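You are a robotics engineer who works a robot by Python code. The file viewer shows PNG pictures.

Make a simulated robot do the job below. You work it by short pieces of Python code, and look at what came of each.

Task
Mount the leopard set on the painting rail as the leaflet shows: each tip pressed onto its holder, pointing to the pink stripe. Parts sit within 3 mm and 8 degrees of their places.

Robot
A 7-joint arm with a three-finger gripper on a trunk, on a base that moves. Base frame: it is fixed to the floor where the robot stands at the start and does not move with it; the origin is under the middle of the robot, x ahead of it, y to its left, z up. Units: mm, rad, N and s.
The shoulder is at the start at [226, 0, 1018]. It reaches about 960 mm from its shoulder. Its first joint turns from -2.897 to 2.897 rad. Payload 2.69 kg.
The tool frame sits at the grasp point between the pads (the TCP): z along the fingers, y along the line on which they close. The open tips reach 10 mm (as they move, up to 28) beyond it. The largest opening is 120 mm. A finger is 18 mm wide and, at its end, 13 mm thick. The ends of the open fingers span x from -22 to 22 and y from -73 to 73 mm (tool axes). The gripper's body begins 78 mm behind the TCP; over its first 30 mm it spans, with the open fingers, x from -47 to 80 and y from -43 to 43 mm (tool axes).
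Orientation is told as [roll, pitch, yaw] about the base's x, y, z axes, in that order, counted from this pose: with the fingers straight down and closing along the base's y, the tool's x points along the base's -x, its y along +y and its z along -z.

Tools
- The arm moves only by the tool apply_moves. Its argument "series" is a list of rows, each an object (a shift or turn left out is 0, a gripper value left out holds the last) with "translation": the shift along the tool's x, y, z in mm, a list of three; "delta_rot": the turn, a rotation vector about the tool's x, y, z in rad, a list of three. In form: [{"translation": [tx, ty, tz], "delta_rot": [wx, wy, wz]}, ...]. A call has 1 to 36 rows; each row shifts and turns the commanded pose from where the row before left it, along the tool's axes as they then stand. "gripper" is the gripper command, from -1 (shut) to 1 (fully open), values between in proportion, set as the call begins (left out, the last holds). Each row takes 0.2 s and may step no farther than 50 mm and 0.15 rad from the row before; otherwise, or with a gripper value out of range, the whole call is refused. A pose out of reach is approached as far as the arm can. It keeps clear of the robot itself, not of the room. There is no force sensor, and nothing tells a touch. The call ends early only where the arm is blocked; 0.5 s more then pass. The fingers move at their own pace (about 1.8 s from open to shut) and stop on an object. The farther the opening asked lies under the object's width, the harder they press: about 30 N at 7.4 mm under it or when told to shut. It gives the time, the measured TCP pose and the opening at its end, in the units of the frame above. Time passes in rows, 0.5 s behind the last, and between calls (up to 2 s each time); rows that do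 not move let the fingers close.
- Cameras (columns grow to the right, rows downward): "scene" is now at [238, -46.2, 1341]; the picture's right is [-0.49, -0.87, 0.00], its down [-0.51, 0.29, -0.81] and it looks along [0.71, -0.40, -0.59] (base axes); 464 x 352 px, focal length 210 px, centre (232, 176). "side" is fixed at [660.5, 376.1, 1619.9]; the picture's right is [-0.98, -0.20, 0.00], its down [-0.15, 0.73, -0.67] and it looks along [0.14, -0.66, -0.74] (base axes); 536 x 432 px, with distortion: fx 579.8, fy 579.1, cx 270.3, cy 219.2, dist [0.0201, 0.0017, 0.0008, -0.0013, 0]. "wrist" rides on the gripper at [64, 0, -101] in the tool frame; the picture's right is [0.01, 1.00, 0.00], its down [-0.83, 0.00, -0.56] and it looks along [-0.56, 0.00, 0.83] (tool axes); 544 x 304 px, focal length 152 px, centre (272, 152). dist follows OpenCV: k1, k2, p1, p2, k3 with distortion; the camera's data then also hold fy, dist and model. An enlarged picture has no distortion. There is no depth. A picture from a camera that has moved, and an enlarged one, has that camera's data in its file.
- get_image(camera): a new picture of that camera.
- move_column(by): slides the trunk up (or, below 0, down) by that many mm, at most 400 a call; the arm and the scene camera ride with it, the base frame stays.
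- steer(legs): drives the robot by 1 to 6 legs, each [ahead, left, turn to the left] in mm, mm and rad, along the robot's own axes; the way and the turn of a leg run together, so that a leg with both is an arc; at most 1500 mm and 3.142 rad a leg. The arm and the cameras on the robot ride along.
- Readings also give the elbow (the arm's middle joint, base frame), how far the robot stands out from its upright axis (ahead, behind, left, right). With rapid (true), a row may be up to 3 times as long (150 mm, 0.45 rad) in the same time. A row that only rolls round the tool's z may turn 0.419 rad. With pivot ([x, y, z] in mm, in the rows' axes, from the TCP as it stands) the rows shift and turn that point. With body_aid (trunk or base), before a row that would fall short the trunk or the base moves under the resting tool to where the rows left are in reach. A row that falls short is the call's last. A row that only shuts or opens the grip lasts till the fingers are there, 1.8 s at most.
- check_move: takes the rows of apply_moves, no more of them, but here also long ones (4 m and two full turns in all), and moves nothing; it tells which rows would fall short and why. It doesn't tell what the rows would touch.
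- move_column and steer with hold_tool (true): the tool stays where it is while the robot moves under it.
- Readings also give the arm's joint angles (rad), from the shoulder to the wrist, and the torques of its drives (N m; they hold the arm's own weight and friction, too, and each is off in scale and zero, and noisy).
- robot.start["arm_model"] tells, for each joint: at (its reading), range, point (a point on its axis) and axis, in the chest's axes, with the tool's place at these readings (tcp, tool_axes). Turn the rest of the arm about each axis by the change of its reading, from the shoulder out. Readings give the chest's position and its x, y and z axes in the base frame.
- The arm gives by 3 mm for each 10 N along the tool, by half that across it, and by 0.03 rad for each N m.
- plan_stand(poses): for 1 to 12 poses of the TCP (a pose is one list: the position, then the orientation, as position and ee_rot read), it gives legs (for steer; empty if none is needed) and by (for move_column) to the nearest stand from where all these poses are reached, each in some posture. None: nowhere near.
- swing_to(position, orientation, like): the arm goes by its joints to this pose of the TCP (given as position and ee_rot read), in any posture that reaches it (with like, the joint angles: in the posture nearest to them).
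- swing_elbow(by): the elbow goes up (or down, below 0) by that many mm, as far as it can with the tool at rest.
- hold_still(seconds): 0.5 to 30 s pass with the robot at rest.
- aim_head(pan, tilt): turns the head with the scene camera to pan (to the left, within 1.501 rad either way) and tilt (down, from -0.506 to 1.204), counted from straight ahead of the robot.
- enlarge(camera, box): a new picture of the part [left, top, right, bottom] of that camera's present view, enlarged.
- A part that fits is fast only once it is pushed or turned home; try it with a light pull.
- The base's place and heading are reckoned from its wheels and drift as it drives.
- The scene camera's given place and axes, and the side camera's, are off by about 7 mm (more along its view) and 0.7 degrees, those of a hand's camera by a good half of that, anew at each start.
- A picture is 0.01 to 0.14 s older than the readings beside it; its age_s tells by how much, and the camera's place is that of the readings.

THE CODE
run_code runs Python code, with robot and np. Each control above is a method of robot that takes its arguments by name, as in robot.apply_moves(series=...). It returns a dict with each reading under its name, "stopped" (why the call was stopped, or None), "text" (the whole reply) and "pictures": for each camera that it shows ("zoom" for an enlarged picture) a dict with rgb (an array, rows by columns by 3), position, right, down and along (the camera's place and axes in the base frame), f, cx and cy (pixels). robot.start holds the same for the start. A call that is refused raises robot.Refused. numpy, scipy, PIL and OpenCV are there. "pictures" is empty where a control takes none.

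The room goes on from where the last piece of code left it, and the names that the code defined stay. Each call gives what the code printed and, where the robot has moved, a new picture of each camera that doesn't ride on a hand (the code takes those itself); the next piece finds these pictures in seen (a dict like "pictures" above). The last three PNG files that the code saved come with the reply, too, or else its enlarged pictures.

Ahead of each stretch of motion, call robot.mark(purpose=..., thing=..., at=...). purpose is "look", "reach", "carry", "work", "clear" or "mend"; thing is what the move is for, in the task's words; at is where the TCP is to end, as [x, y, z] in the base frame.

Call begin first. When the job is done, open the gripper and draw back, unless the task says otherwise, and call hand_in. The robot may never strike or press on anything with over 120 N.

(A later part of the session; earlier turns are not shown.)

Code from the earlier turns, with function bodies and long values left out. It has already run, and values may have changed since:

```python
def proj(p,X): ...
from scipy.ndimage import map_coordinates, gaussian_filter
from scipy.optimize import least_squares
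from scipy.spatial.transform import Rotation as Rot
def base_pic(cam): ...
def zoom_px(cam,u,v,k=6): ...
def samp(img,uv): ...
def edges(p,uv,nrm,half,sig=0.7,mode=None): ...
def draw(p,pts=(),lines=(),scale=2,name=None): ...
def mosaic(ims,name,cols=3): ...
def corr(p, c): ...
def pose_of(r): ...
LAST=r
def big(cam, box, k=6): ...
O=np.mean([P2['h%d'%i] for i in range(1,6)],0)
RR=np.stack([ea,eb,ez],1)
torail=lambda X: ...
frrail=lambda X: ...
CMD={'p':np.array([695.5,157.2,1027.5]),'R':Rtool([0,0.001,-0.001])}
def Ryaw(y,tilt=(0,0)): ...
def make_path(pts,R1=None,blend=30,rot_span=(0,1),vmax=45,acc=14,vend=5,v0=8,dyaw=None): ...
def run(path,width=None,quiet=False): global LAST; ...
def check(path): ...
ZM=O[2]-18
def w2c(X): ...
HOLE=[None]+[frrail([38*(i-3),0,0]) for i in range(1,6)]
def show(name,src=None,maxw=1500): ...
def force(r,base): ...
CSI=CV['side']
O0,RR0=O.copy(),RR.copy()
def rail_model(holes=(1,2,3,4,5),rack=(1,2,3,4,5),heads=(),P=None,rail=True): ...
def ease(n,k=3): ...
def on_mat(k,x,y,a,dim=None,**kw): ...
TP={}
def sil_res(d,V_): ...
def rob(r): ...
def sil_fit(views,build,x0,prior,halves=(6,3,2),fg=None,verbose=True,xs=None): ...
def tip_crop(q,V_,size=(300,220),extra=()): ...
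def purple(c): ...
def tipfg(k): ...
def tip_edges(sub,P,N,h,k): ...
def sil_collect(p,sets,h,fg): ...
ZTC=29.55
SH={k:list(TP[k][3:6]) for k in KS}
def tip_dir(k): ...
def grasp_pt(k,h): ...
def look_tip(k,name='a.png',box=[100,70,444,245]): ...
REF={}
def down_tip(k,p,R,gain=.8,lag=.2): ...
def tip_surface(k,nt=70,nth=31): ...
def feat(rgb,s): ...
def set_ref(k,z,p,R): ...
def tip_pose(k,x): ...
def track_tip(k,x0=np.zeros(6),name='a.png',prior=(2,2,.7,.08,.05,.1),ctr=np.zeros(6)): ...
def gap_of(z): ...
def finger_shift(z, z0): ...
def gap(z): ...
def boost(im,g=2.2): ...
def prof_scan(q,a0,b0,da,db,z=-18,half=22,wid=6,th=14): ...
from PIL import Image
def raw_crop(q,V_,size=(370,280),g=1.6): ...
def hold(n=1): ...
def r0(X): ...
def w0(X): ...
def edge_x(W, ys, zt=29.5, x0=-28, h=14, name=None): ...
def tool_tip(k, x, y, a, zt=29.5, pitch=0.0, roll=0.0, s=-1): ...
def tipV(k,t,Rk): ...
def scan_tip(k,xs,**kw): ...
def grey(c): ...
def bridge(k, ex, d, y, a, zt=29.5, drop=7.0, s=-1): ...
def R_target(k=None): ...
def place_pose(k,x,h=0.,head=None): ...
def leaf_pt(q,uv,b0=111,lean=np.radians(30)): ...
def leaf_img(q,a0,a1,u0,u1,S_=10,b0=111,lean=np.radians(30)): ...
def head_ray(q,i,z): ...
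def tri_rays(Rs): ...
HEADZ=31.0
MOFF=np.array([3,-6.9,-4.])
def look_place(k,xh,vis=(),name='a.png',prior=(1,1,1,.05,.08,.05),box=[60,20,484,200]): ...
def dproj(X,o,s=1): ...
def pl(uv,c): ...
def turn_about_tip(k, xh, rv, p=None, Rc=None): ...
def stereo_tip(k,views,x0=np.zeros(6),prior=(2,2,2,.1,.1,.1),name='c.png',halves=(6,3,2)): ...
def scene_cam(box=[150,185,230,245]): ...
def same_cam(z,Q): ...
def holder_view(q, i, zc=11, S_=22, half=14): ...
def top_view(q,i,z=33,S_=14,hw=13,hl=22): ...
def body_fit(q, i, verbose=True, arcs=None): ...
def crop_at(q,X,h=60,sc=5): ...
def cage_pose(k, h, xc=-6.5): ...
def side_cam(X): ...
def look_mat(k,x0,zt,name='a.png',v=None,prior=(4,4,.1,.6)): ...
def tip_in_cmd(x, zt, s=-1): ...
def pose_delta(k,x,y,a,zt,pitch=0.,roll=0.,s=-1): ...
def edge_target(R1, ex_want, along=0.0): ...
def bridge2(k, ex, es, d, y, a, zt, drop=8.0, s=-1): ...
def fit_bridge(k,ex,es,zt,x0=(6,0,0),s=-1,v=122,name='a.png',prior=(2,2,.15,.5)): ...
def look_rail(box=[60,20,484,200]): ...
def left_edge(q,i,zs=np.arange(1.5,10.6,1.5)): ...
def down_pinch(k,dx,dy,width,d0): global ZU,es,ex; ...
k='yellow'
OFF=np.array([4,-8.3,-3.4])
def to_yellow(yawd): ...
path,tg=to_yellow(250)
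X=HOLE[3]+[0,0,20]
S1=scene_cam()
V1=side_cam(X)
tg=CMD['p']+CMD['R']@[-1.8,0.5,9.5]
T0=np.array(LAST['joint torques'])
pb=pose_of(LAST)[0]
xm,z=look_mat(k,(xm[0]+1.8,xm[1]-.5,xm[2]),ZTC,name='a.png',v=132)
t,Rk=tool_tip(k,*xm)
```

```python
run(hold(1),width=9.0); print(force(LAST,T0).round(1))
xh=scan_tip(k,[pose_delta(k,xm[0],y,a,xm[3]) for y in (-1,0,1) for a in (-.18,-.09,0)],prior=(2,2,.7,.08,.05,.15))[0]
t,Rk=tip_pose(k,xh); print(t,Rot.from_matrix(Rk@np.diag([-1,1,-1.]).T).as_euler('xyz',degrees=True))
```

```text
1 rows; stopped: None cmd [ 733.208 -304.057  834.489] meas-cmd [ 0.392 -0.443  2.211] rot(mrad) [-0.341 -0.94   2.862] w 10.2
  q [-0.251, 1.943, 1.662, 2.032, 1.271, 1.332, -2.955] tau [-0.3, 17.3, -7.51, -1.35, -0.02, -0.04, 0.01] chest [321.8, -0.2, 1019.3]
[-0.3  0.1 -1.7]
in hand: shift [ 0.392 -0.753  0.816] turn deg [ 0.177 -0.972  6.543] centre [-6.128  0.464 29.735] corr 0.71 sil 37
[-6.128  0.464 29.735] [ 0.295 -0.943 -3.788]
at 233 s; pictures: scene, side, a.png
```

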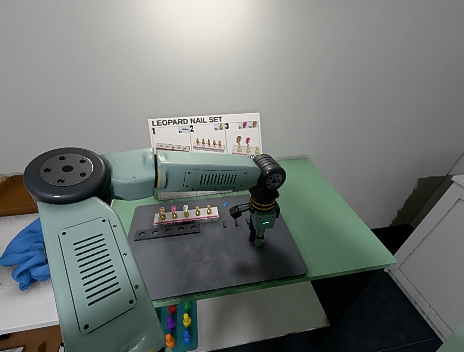

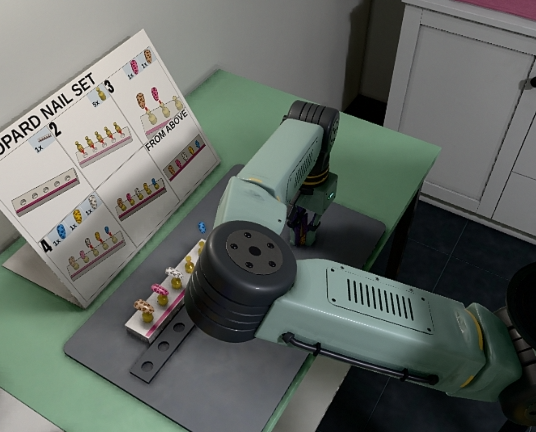

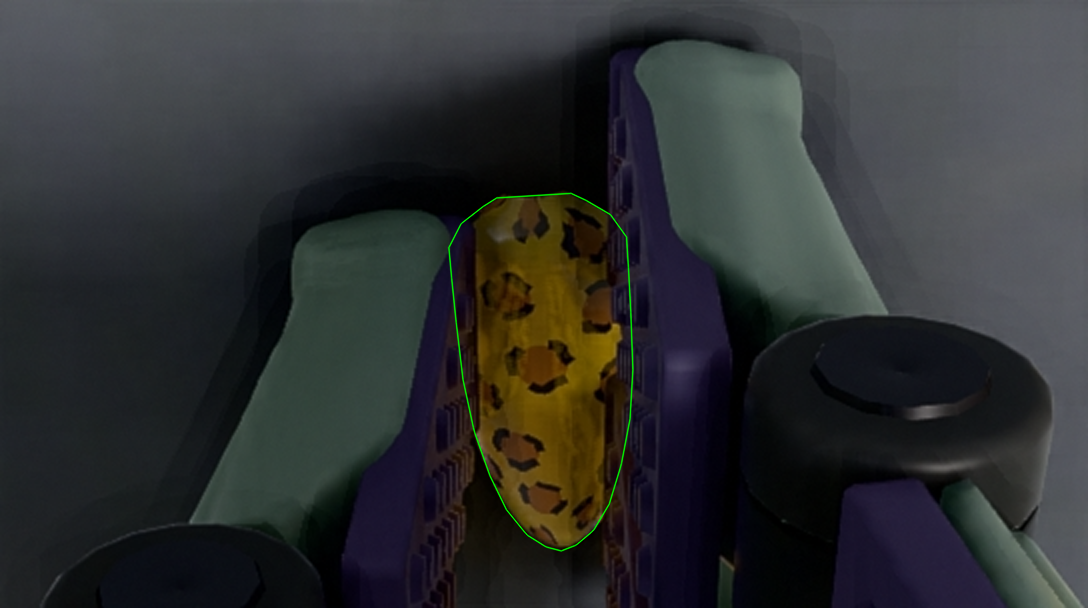

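```python
print('white final drag',r0(np.array([853.78,-475.56,833.79])+[1.82,-1.24,2.41]+MOFF), 'now',r0(pose_of(LAST)[0]+MOFF))
aw=r0(np.array([853.78,-475.56,833.79]))[0]; cur=r0(CMD['p'])
tg=w0([aw-1.0-3.0,cur[1]-4,cur[2]-.5]); print(cur,r0(tg),tg)
path=make_path([tg],R1=Ryaw(np.radians(230.5)),vmax=14,acc=3.5,v0=2.5,vend=2,rot_span=(.05,.9))
path=[(np.r_[p_[:2],tg[2]],R_) for p_,R_ in path]
print(len(path),check(path))
robot.mark(purpose='work',thing='yellow tip',at=[float(v) for v in tg])
run(path); print(force(LAST,T0).round(1))
xh=scan_tip(k,[xh+np.r_[dx,0,0,0,0,0] for dx in (0,1.5,3,5)],prior=(2,2,.7,.08,.05,.15))[0]
t,Rk=tip_pose(k,xh); print(t,Rot.from_matrix(Rk@np.diag([-1,1,-1.]).T).as_euler('xyz',degrees=True))
W=big('wrist',[100,0,544,245]); YS=np.arange(50,115,3.); ex,es=edge_x(W,YS,x0=(2,.38),zt=29.9,name='b.png')
```

```text
white final drag [331.951  44.107  11.161] now [ 210.227 -128.389   11.661]
[ 204.437 -134.037   13.45 ] [ 321.885 -138.037   12.95 ] [ 690.251 -413.441  833.989]
13 every row is in reach
13 rows; stopped: None cmd [ 690.251 -413.441  833.989] meas-cmd [ 1.749 -0.159  2.611] rot(mrad) [ 3.587 -0.365  0.204] w 9.3
  q [0.08, 1.897, 1.693, 1.824, 1.281, 1.381, -2.742] tau [0.81, 18.04, -8.05, -2.45, 0.21, -1.14, 0.04] chest [321.6, 0.1, 1019.3]
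[-0.2 -3.8 -2. ]
in hand: shift [ 6.34  -1.338  0.824] turn deg [ 0.625 -1.796  9.945] centre [-0.18  -0.121 29.742] corr 0.83 sil 59
[-0.18  -0.121 29.742] [ 0.789 -1.728 -0.393]
edge x at y=0 -8.23 slant deg 28.87 n 19 res 0.62
at 236 s; pictures: scene, side, a.png, b.png
```

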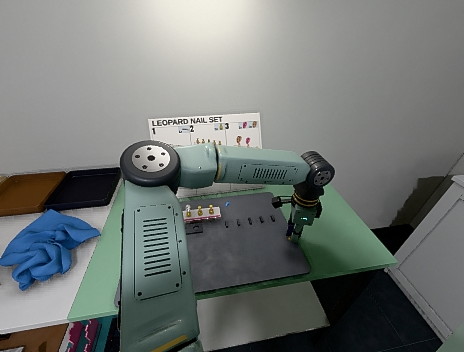

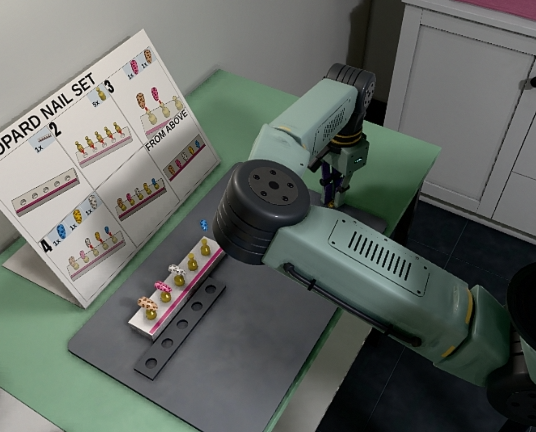

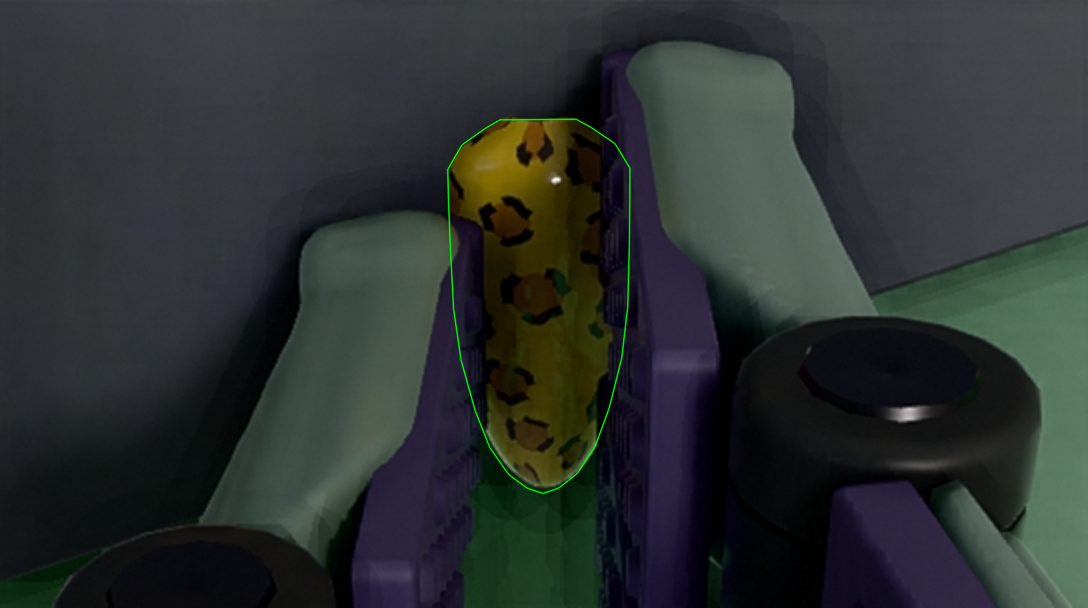

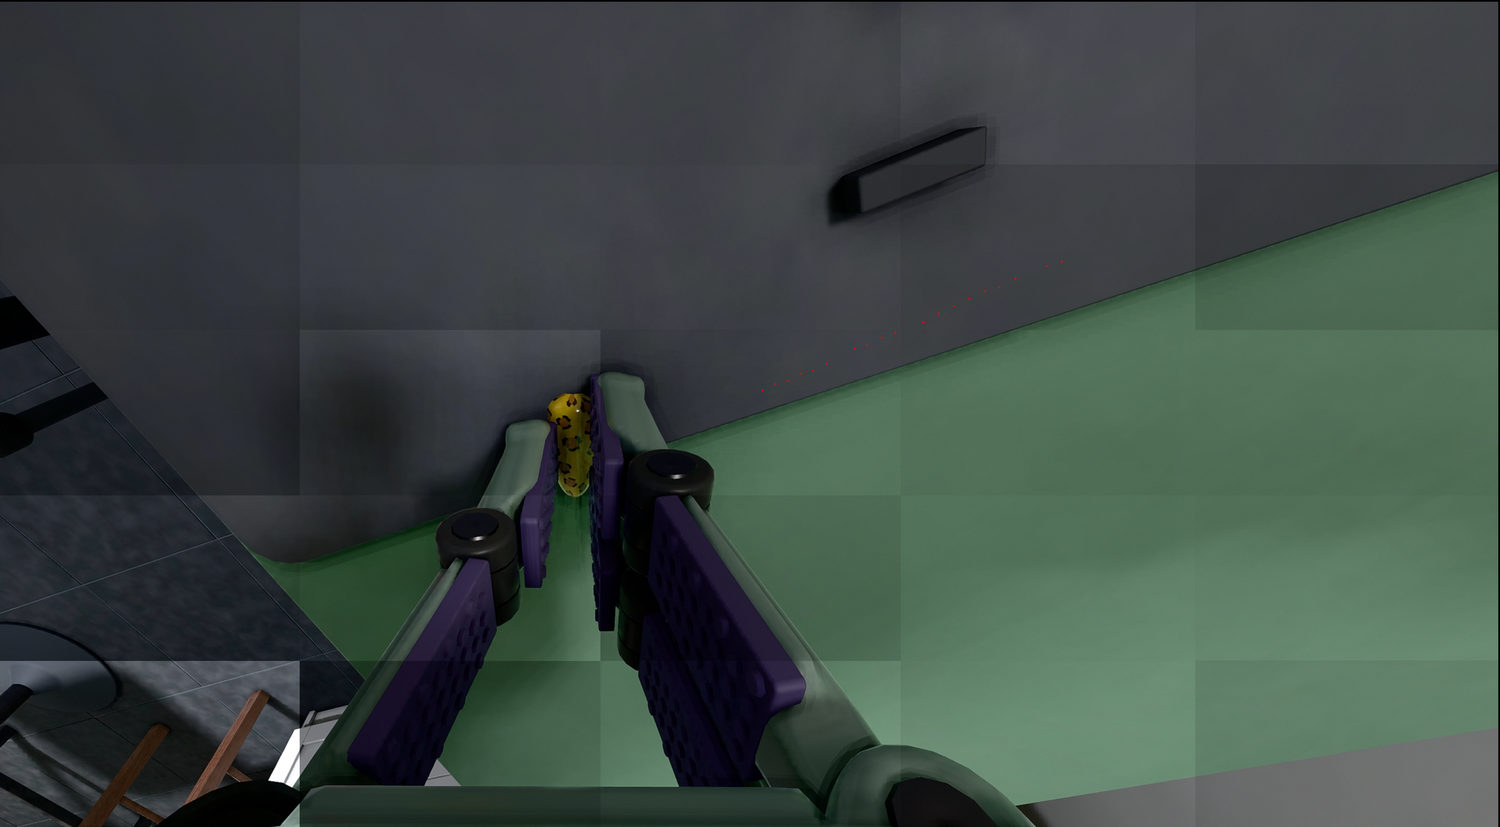

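```python
Xc=HOLE[3]+[0,0,20]
u=proj(corr(base_pic('side'),CSI),Xc); Vn=same_cam(zoom_px('side',*u),V1)
mosaic([boost(V1['rgb'],1.2),boost(Vn['rgb'],1.2)],'a.png',2); show('a.png')
Sb=same_cam(big('side',[40,140,420,432],k=4),V1)
M,ty=rail_model(holes=(),rack=(1,2,3,4,5),heads=())
draw(Sb,pts=[(proj(Sb,M[:,0]),(0,255,0))],scale=1,name='b.png'); show('b.png'); print(Sb['rgb'].shape)
```

```text
(1168, 1520, 3)
at 236 s; pictures: a.png, b.png
```

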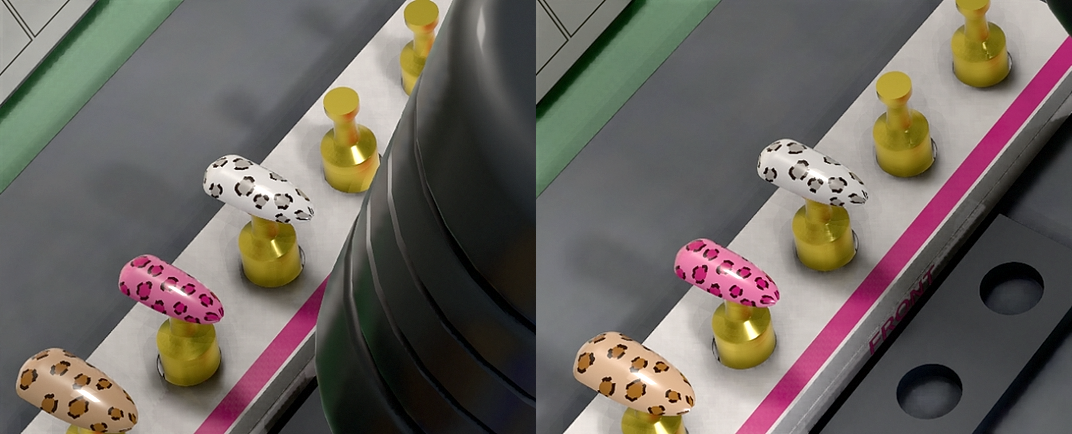

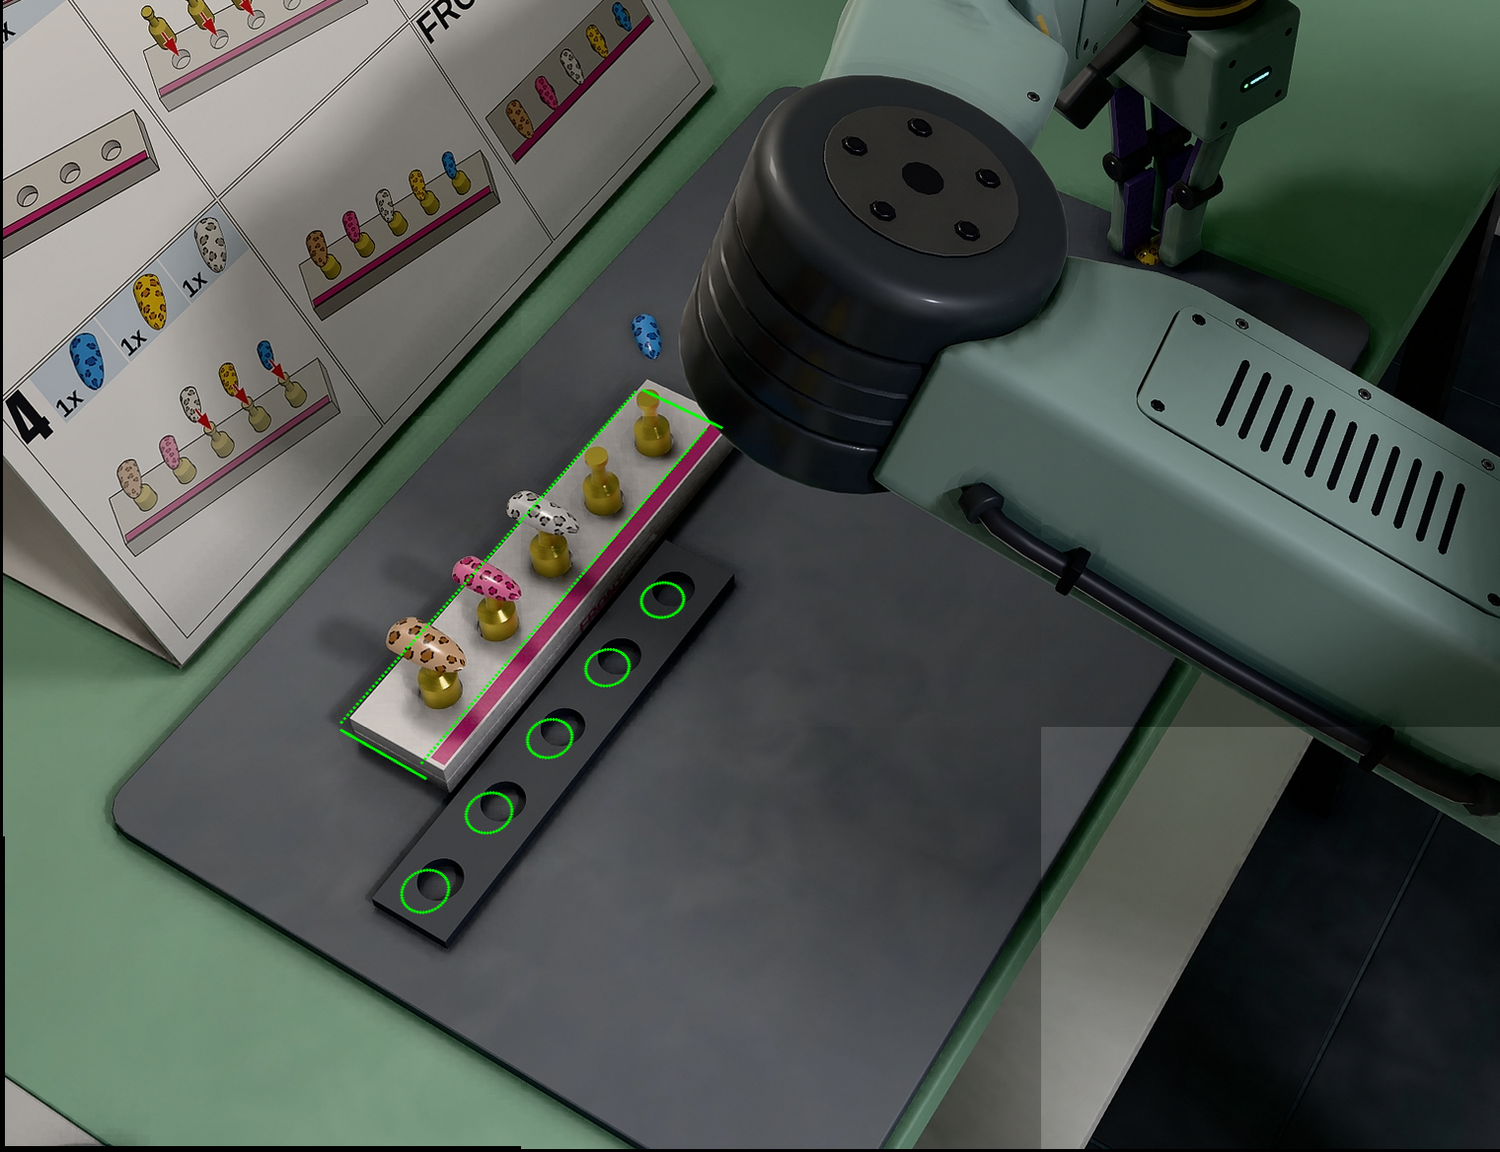

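```python
def moved(X,x,C=None):
    C=O if C is None else C; Rz=Rot.from_rotvec([0,0,x[2]]).as_matrix(); return (np.asarray(X)-C)@Rz.T+C+[x[0],x[1],0]
def fit_planar(pics,model,x0,halves=(10,6,3,2.5)):
    M,ty=model; x=np.array(x0,float)
    for h in halves:
        obs=[]
        for q in pics:
            H,Wd=q['rgb'].shape[:2]; img=gaussian_filter(q['rgb'].astype(float),(.7,.7,0)); Mm=moved(M,x)
            uv=proj(q,Mm[:,0]); t=proj(q,Mm[:,1])-uv; n=np.stack([t[:,1],-t[:,0]],1); n/=np.linalg.norm(n,axis=1,keepdims=True)
            n*=np.sign(((proj(q,Mm[:,2])-uv)*n).sum(1))[:,None]
            ok=(uv[:,0]>h+4)&(uv[:,0]<Wd-h-4)&(uv[:,1]>h+4)&(uv[:,1]<H-h-4); E=uv.copy(); st=np.zeros(len(uv))
            for tt,mode in((0,[0,1,0]),(1,[-.5,1,-.2]),(2,None)):
                m=ok&(ty==tt)
                if m.any(): E[m],st[m]=edges(q,uv[m],n[m],h,mode=mode)
            ci,co=samp(img,E+3*n),samp(img,E-3*n); sat=lambda c:(c.max(-1)-c.min(-1))/(c.max(-1)+8); white=(sat(ci)<.14)&(ci[:,0]>=ci[:,1]-3)
            ok&=np.where(ty==0,white&(st>8)&~purple(co)&(sat(co)<.35),np.where(ty==1,white&(co[:,0]>co[:,1]*1.25)&(co[:,0]>co[:,2]),(st>3)&(sat(ci)<.25)))
            obs.append((q,ok,E,n))
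        f=lambda x:np.concatenate([((proj(q,moved(M[ok,0],x))-E[ok])*n[ok]).sum(1) for q,ok,E,n in obs])
        x=least_squares(f,x,loss='cauchy',f_scale=max(h/8,.35),x_scale=[1,1,.005]).x
    r=f(x); print('n',len(r),'med',np.median(np.abs(r)).round(2),'shift (a,b)',(RR.T@[x[0],x[1],0])[:2].round(2),'turn deg',np.degrees(x[2]).round(2)); return x
x0=np.r_[(RR@[8,-2,0])[:2],0.015]
mod=rail_model(holes=(),rack=(1,2,3,4,5),heads=())
xa=fit_planar([Sb],mod,x0)
fit_planar([Sb],rail_model(holes=(),rack=(),heads=()),xa); fit_planar([Sb],rail_model(holes=(),rack=(1,2,3,4,5),heads=(),rail=False),xa)
Sc=same_cam(big('scene',[150,185,240,245]),S1); xb=fit_planar([Sc],mod,xa)
draw(Sb,pts=[(proj(Sb,moved(mod[0][:,0],xa)),(0,255,0))],scale=1,name='b.png'); show('b.png')
W=big('wrist',[100,0,544,245]); ex,es=edge_x(W,YS,x0=(-8,.39),zt=29.9)
```

```text
n 488 med 0.18 shift (a,b) [ 6.61 -0.88] turn deg 0.45
n 248 med 0.05 shift (a,b) [ 6.34 -0.84] turn deg 0.38
n 240 med 0.14 shift (a,b) [ 6.69 -0.96] turn deg 0.43
n 244 med 0.11 shift (a,b) [ 7.26 -0.92] turn deg 0.36
edge x at y=0 -8.28 slant deg 21.63 n 22 res 0.07
at 236 s; pictures: b.png
```

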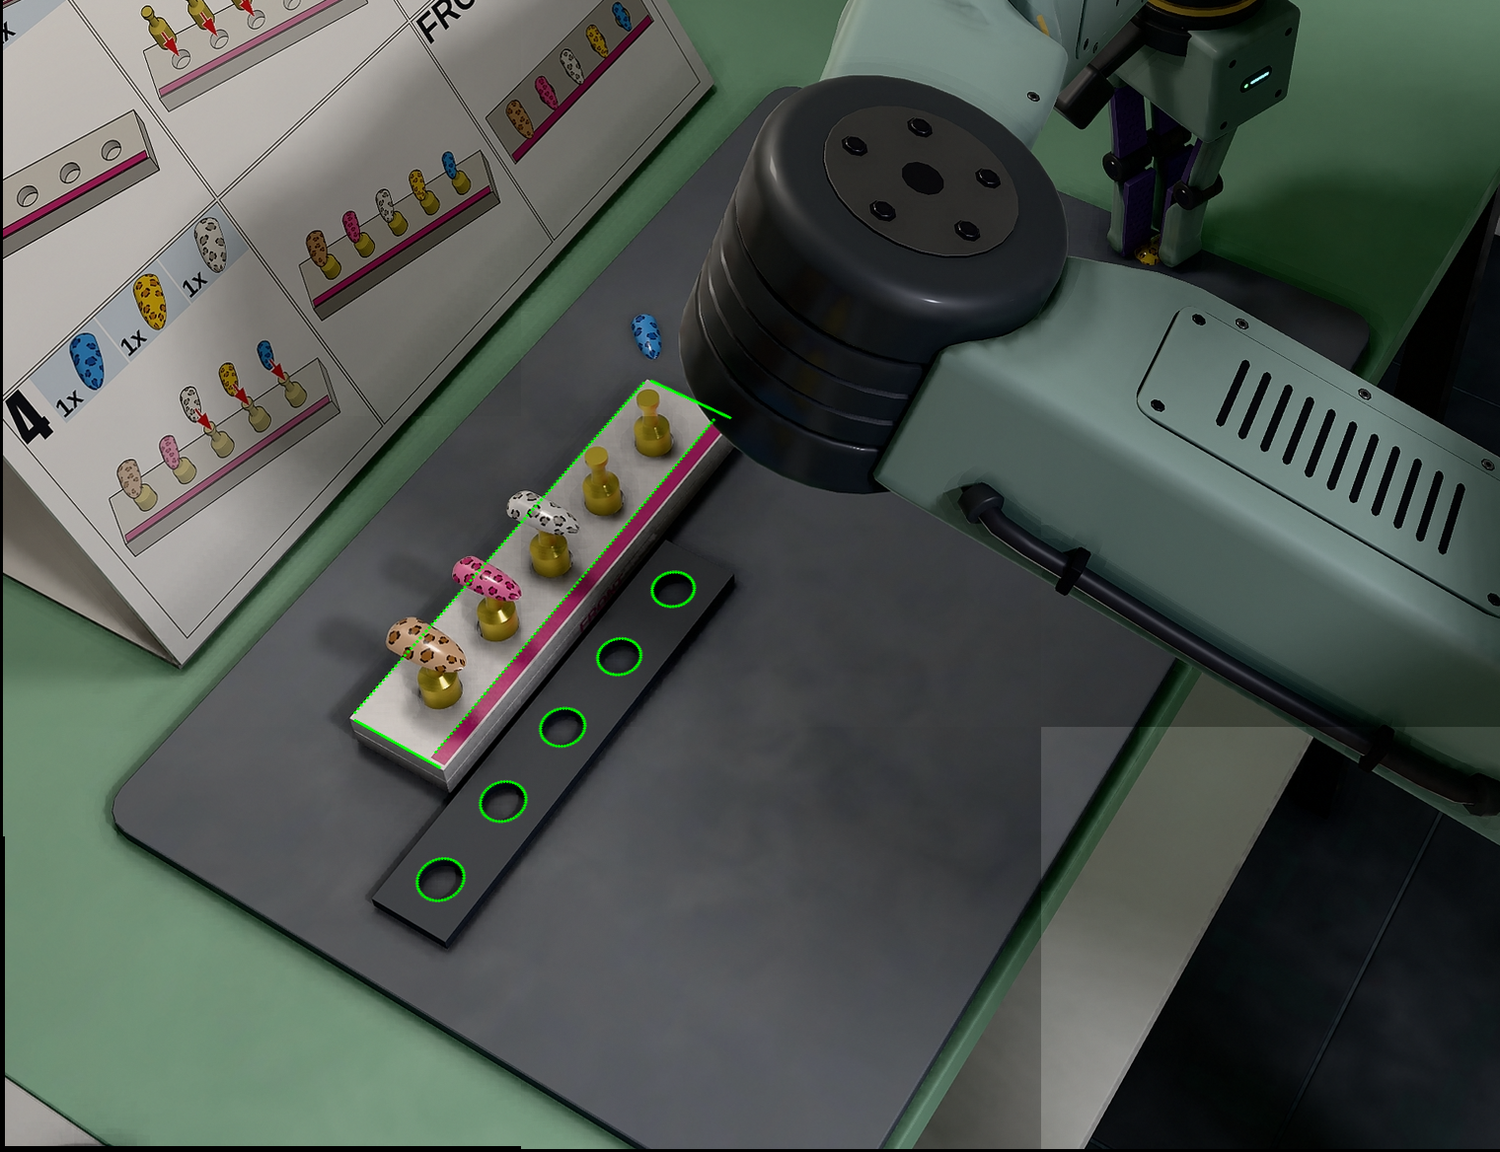

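```python
def apply_move(x):
    global O,RR,O0,RR0,HOLE
    C=O.copy(); Rz=Rot.from_rotvec([0,0,x[2]]).as_matrix()
    for kk in TP: TP[kk][:2]=moved(np.r_[TP[kk][:2],0],x,C)[:2]; TP[kk][2]+=x[2]
    O0=moved(O0,x,C); RR0=Rz@RR0; HOLE=[None]+[moved(h_,x,C) for h_ in HOLE[1:]]; RR=Rz@RR; O=moved(O,x,C)
print(frrail([0,0,0]),O)
xmove=np.r_[(RR@[6.6,-.88,0])[:2],np.radians(.4)]; TOTAL_MOVE=[xmove]; apply_move(xmove); print(frrail([0,0,0]),O,HOLE[3])
p0=CMD['p'].copy(); Rc=CMD['R'].copy()
pts=[p0,p0+Rc@[1.5,0,-1.8],p0+Rc@[4.2,0,-2.4],p0+Rc@[6.4,0,-1.6],p0+Rc@[6.6,0,-.4]]
robot.mark(purpose='mend',thing='yellow tip',at=[float(v) for v in pts[-1]])
run([(q_,Rc) for q_ in pts],width=17); print(force(LAST,T0).round(1))
xm,z=look_mat(k,(-7,0,0),ZTC-.5,name='a.png',v=132); print(xm)
t,Rk=tool_tip(k,*xm); REF[k]=dict(z=z,t=t,R=Rk); ZU=132
W=big('wrist',[100,0,544,245]); ex,es=edge_x(W,YS,x0=(-15,.39),zt=29.9)
```

```text
[ 928.275 -156.38   821.039] [ 928.275 -156.38   821.039]
[ 925.251 -162.312  821.039] [ 925.251 -162.312  821.039] [ 925.251 -162.312  821.039]
5 rows; stopped: None cmd [ 694.45  -408.348  834.389] meas-cmd [ 0.35  -1.452  2.711] rot(mrad) [ 3.587 -0.365  0.204] w 17.0
  q [0.066, 1.899, 1.693, 1.833, 1.283, 1.379, -2.735] tau [0.28, 18.21, -7.55, -1.97, 0.05, -0.1, -0.06] chest [321.8, -0.2, 1019.3]
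[-0.  -0.3 -0.7]
sil n [134] med [0.33] x [-5.088  0.205 -0.013 28.452] sd [0.108 0.02  0.003 0.225]
[-5.088  0.205 -0.013 28.452]
edge x at y=0 -13.93 slant deg 21.64 n 22 res 0.08
at 238 s; pictures: scene, side, a.png
```

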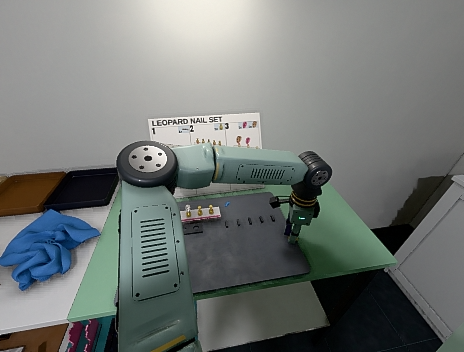

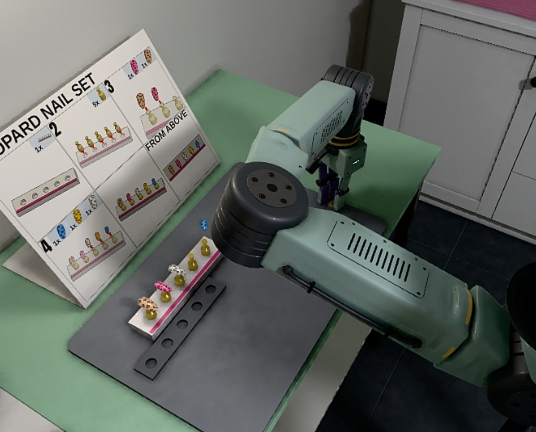

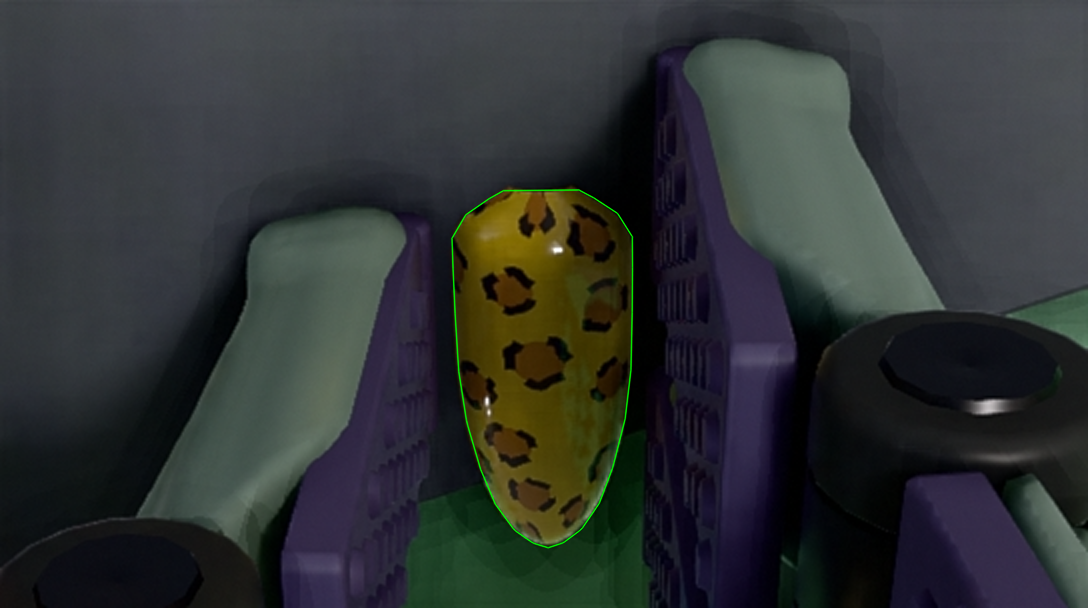

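```python
p0=CMD['p'].copy(); Rc=CMD['R'].copy()
tg=p0+Rc@[-18.3,0,.2]
robot.mark(purpose='work',thing='yellow tip',at=[float(v) for v in tg])
path=make_path([tg],vmax=5,acc=1.5,v0=1.5,vend=1.2); path=hold(1)+[(np.r_[p_[:2],tg[2]],R_) for p_,R_ in path]
run(path,width=8.4); print(force(LAST,T0).round(1))
xh=scan_tip(k,[np.r_[dx,0,0,0,0,0] for dx in (0,1.5,3,5)],prior=(2,2,.7,.08,.05,.15))[0]
t,Rk=tip_pose(k,xh); print(t,Rot.from_matrix(Rk@np.diag([-1,1,-1.]).T).as_euler('xyz',degrees=True))
W=big('wrist',[100,0,544,245]); ex,es=edge_x(W,YS,x0=(4,.39),zt=29.9)
xc=64+(t[0]-64)*(29.9+101)/(t[2]+101); print('centre',xc,'d',xc+SH[k][0]/2-ex)
Sb=same_cam(big('side',[120,220,240,385]),V1); fit_planar([Sb],rail_model(holes=(),rack=(1,2,3,4,5),heads=()),np.zeros(3))
```

```text
8 rows; stopped: None cmd [ 682.809 -422.469  834.189] meas-cmd [ 1.291 -0.531  2.611] rot(mrad) [ 3.858 -3.18   0.201] w 9.5
  q [0.112, 1.897, 1.698, 1.81, 1.281, 1.381, -2.758] tau [0.5, 17.65, -7.4, -1.93, -0.11, -0.31, 0.01] chest [321.7, 0.0, 1019.3]
[-0.7 -0.8 -1.7]
in hand: shift [ 0.033 -0.083  0.755] turn deg [ 0.534 -0.053 -0.008] centre [-5.055  0.123 29.207] corr 0.75 sil 54
[-5.055  0.123 29.207] [ 0.535 -0.046 -0.766]
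edge x at y=0 3.59 slant deg 21.73 n 22 res 0.06
centre -5.422168266604686 d 7.011293927697515
n 508 med 0.23 shift (a,b) [0.05 0.04] turn deg 0.05
at 240 s; pictures: scene, side, a.png
```

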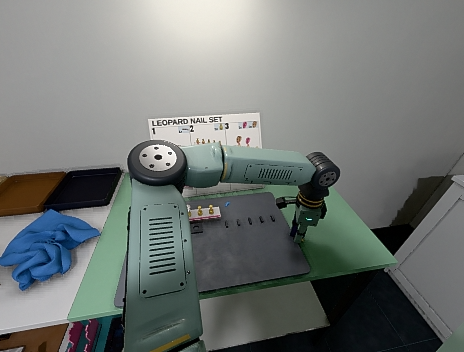

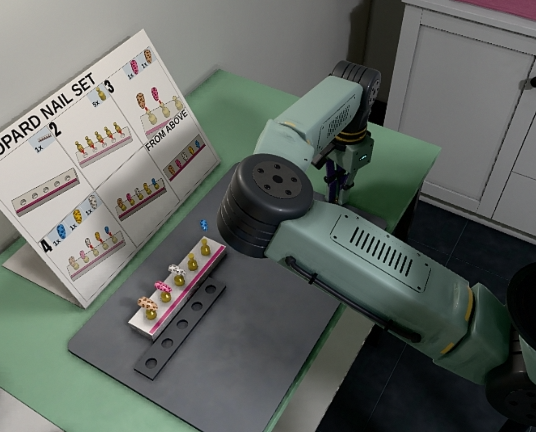

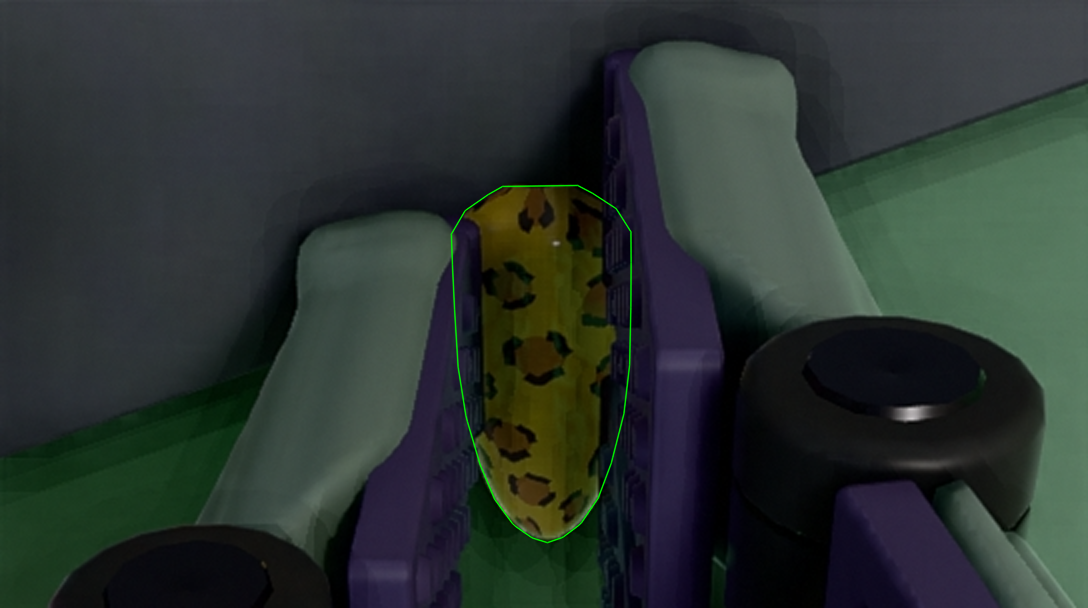

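```python
p0=CMD['p'].copy()
run([(p0+Rc@[-1.,0,0],Rc),(p0+Rc@[-1.9,0,0],Rc)],quiet=True)
xh,_=track_tip(k,xh,ctr=xh,name=None); t,Rk=tip_pose(k,xh)
W=big('wrist',[100,0,544,245]); ex,es=edge_x(W,YS,x0=(5.5,.39),zt=29.9)
xc=64+(t[0]-64)*(29.9+101)/(t[2]+101); d=xc+SH[k][0]/2-ex; print('centre',xc,'d',d)
if 4<d<5.9:
    p0=CMD['p'].copy(); tg=p0+Rc@[-(20.8-ex),0.1,-2.3]
    robot.mark(purpose='reach',thing='yellow tip',at=[float(v) for v in tg+[0,0,-9.2]])
    path=hold(1)+make_path([p0+Rc@[-3,0,-2.3],tg],blend=3,vmax=5,acc=1.5,v0=2,vend=1.2)
    run(path,width=20.4)
    W=big('wrist',[100,0,544,245]); ex,es=edge_x(W,YS,x0=(20.5,.39),zt=29.9)
    xs,t,Rk,z=fit_bridge(k,ex,es,29.9,x0=(d,0,0),name='a.png'); print(xs,t)
```

```text
2 rows; stopped: None cmd [ 681.601 -423.935  834.189] meas-cmd [ 1.099 -2.165  1.411] rot(mrad) [ 3.858 -3.18   0.201] w 9.5
in hand: shift [ 0.534 -0.049  1.389] turn deg [2.077 3.882 0.096] centre [-4.554  0.156 29.841] corr 0.73 sil 45
edge x at y=0 7.07 slant deg 21.68 n 22 res 0.06
centre -4.58456176880496 d 4.3684183200677005
7 rows; stopped: None cmd [ 672.944 -434.594  836.489] meas-cmd [-0.044 -2.306  1.511] rot(mrad) [-4.859 -1.179  0.207] w 20.4
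  q [0.15, 1.897, 1.698, 1.792, 1.276, 1.377, -2.779] tau [-0.06, 19.69, -8.49, -2.37, -0.04, 0.18, -0.04] chest [321.9, -0.3, 1019.3]
edge x at y=0 21.9 slant deg 21.62 n 22 res 0.08
sil n [157] med [0.36] x [3.31  0.353 0.005 8.513] sd [0.038 0.031 0.002 0.076]
0.12 [array([21.4, -6.5, 29.3]), array([21.6,  7.2, 30.8])]
0.5 [array([ 9.8, -6.7, 32.9]), array([10. ,  6.9, 34.4])]
0.62 [array([ 6.1, -6.4, 34.1]), array([ 6.3,  6.4, 35.5])]
0.75 [array([ 2.2, -5.6, 35.4]), array([ 2.3,  5.4, 36.7])]
[3.31  0.353 0.005 8.513] [ 9.891  0.073 33.666]
at 243 s; pictures: scene, side, a.png
```

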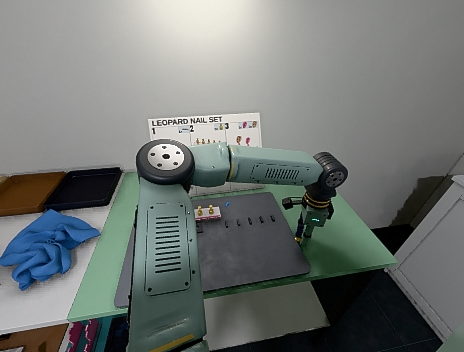

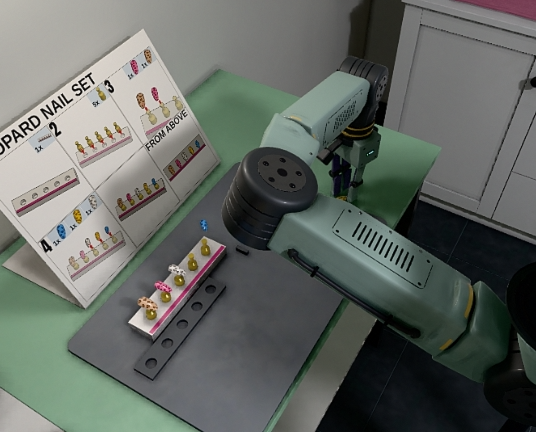

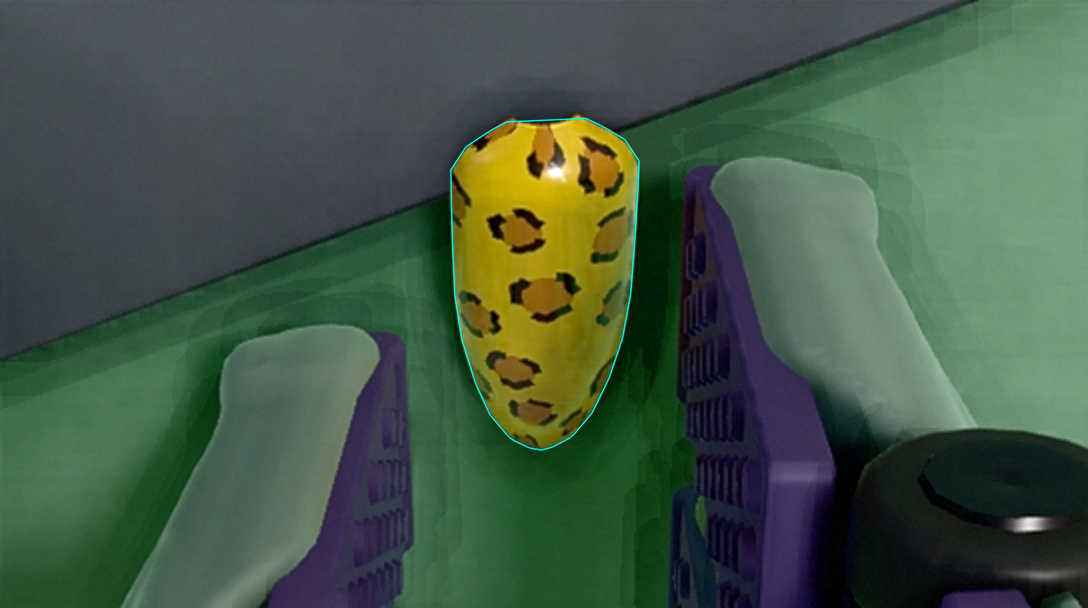

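```python
T0=np.array(LAST['joint torques'])
ok=down_pinch(k,0.3,0.0,13.93-3.4,3.3); print(ok,force(LAST,T0).round(1),REF[k]['t'])
```

```text
5 rows; stopped: None cmd [ 673.135 -434.362  827.289] meas-cmd [-0.135 -1.438  1.511] rot(mrad) [-3.587  0.365  0.204] w 20.4
dz [ 0.1  1.1 -9.2]
edge x at y=0 20.21 slant deg 21.65 n 22 res 0.08
sil n [160] med [0.4] x [3.33  0.555 0.008 8.213] sd [0.036 0.032 0.002 0.07 ]
0.12 [array([19.9, -6.3, 20.9]), array([20. ,  7.4, 22.4])]
0.5 [array([ 8.2, -6.5, 24.4]), array([ 8.3,  7.1, 25.9])]
0.62 [array([ 4.5, -6.3, 25.5]), array([ 4.6,  6.6, 26.9])]
0.75 [array([ 0.5, -5.5, 26.8]), array([ 0.6,  5.6, 28. ])]
1 rows; stopped: None cmd [ 673.135 -434.362  827.289] meas-cmd [-0.135 -1.438  1.411] rot(mrad) [-4.859 -1.179  0.207] w 13.6
sil n [113] med [0.55] x [ 3.358 -0.17  -0.021  8.152] sd [0.041 0.046 0.003 0.067]
0.12 [array([19.4, -7. , 20.9]), array([19.9,  6.7, 22.3])]
0.5 [array([ 7.8, -6.9, 24.4]), array([ 8.2,  6.7, 25.8])]
0.62 [array([ 4.1, -6.5, 25.5]), array([ 4.5,  6.4, 26.8])]
0.75 [array([ 0.1, -5.6, 26.8]), array([ 0.5,  5.5, 27.9])]
True [-0.  -0.1  0.4] [ 8.007 -0.102 25.099]
at 245 s; pictures: scene, side, c.png, a.png
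```

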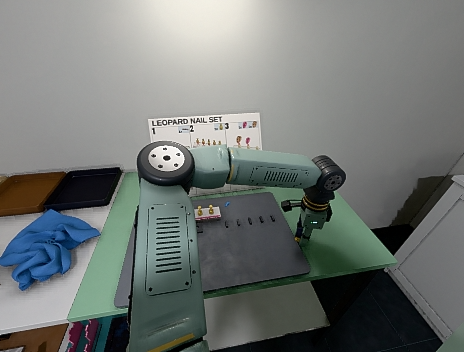

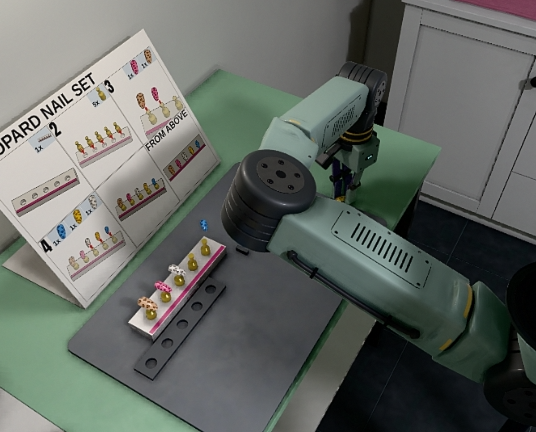

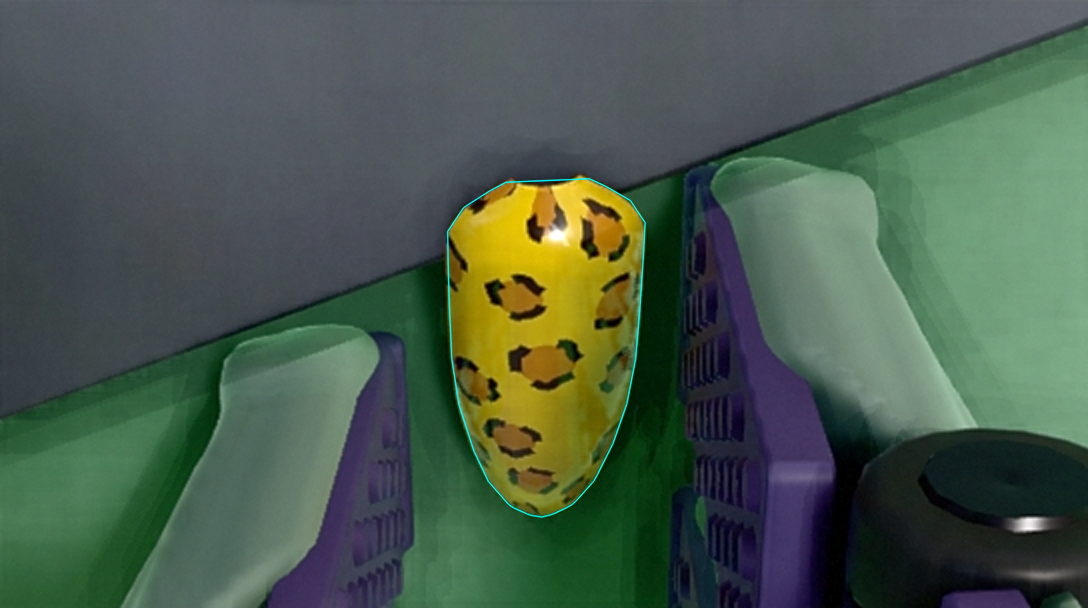

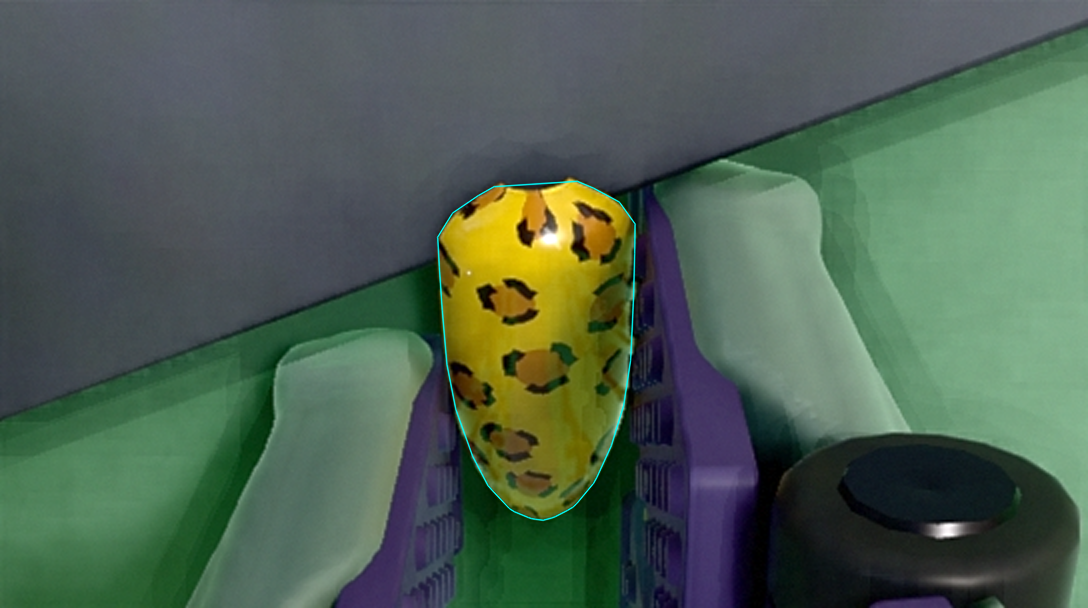

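```python
S0=scene_cam([150,185,240,245]); 
xh=np.zeros(6); OFF=np.array([4.3,-7.2,-3.2])
pt,Rt=place_pose(k,xh,7,head=HOLE[4]+RR@[-.5,0,HEADZ]); tg=w2c(pt)
up=CMD['p']+[0,0,45]
mid=.5*(CMD['p']+tg); mid[2]=tg[2]+45
via2=tg+[0,0,26]
path=make_path([up,mid,via2,tg],R1=Rt,blend=[25,60,18],rot_span=(.1,.85),vmax=40,acc=8,v0=3,vend=3)
for p_,R_ in path: print(torail(p_+OFF+R_@REF[k]['t']).round(1))
c_=check(path); print(c_)
if c_.startswith('every'):
    robot.mark(purpose='carry',thing='yellow tip',at=[float(v) for v in tg])
    run(path); T0=np.array(LAST['joint torques'])
    xh,e,re,Q,p,R,W=look_place(k,xh,name='a.png'); print(xh)
    Image.fromarray(boost(W['rgb'],1.3)).save('b.png'); show('b.png')
    S0=scene_cam([150,185,240,245]); L0=left_edge(S0,4); print(L0.round(2).T)
```

```text
pnp n 176 inl 142 med 0.1 c [-0.514  1.059  1.802] [-0.836  1.226 -1.233] sd [1.38  1.977 1.524] [2.364 2.478 1.989]
[ 337.2 -140.6  -19.2]
[ 337.2 -140.6   -8.9]
[ 336.  -140.     8.9]
[ 322.4 -133.5   28.2]
[ 295.4 -120.3   39.6]
[ 269.  -107.4   50.3]
[246.  -96.2  59.6]
[224.5 -85.9  67.9]
[203.  -75.6  73.7]
[180.8 -65.2  77.1]
[157.3 -54.4  77.9]
[131.1 -42.5  75.6]
[ 99.8 -28.4  71.7]
[ 70.4 -15.2  68. ]
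[47.6 -4.7 64.4]
[37.9 -0.2 51.2]
[37.5  0.  40.8]
[37.5  0.  38. ]
every row is in reach
18 rows; stopped: None cmd [ 909.096 -187.827  888.439] meas-cmd [ 1.104 -2.973  0.061] rot(mrad) [-2.586 -2.112 -0.236] w 13.6
  q [-0.386, 1.784, 1.578, 1.396, 1.098, 1.756, -0.689] tau [-0.14, 23.55, -8.64, -0.81, -0.36, 0.28, 0.0] chest [321.6, -1.2, 1018.5]
pnp n 205 inl 197 med 0.26 c [-0.814  1.833  0.636] [-2.092 -7.542 -3.496] sd [0.205 0.48  0.202] [2.073 1.196 1.027]
tool [ 913.07 -195.73  884.43] minus cmd [ 3.97 -7.9  -4.01] minus meas [ 2.87 -4.93 -4.07]
in hand: shift [-0.144 -0.021  0.368] turn deg [-0.099 -0.236  0.107] centre [ 7.863 -0.123 25.467] corr 0.75 sil 58
>> tip minus seat (a,b,z) [ 0.32 -0.05  5.88] rot err deg [ 0.38 -0.2  -0.31]
[-0.144 -0.021  0.368 -0.002 -0.004  0.002]
pnp n 423 inl 419 med 0.1 c [0.908 4.229 0.318] [-4.562  1.323 -4.658] sd [0.82  1.165 0.901] [1.302 1.6   1.076]
[[-8.02 -7.98 -8.02 -7.92 -7.92 -7.98 -8.06]
 [ 7.2   7.26  7.14  7.02  7.    7.04  7.14]]
at 249 s; pictures: scene, side, a.png, b.png
```

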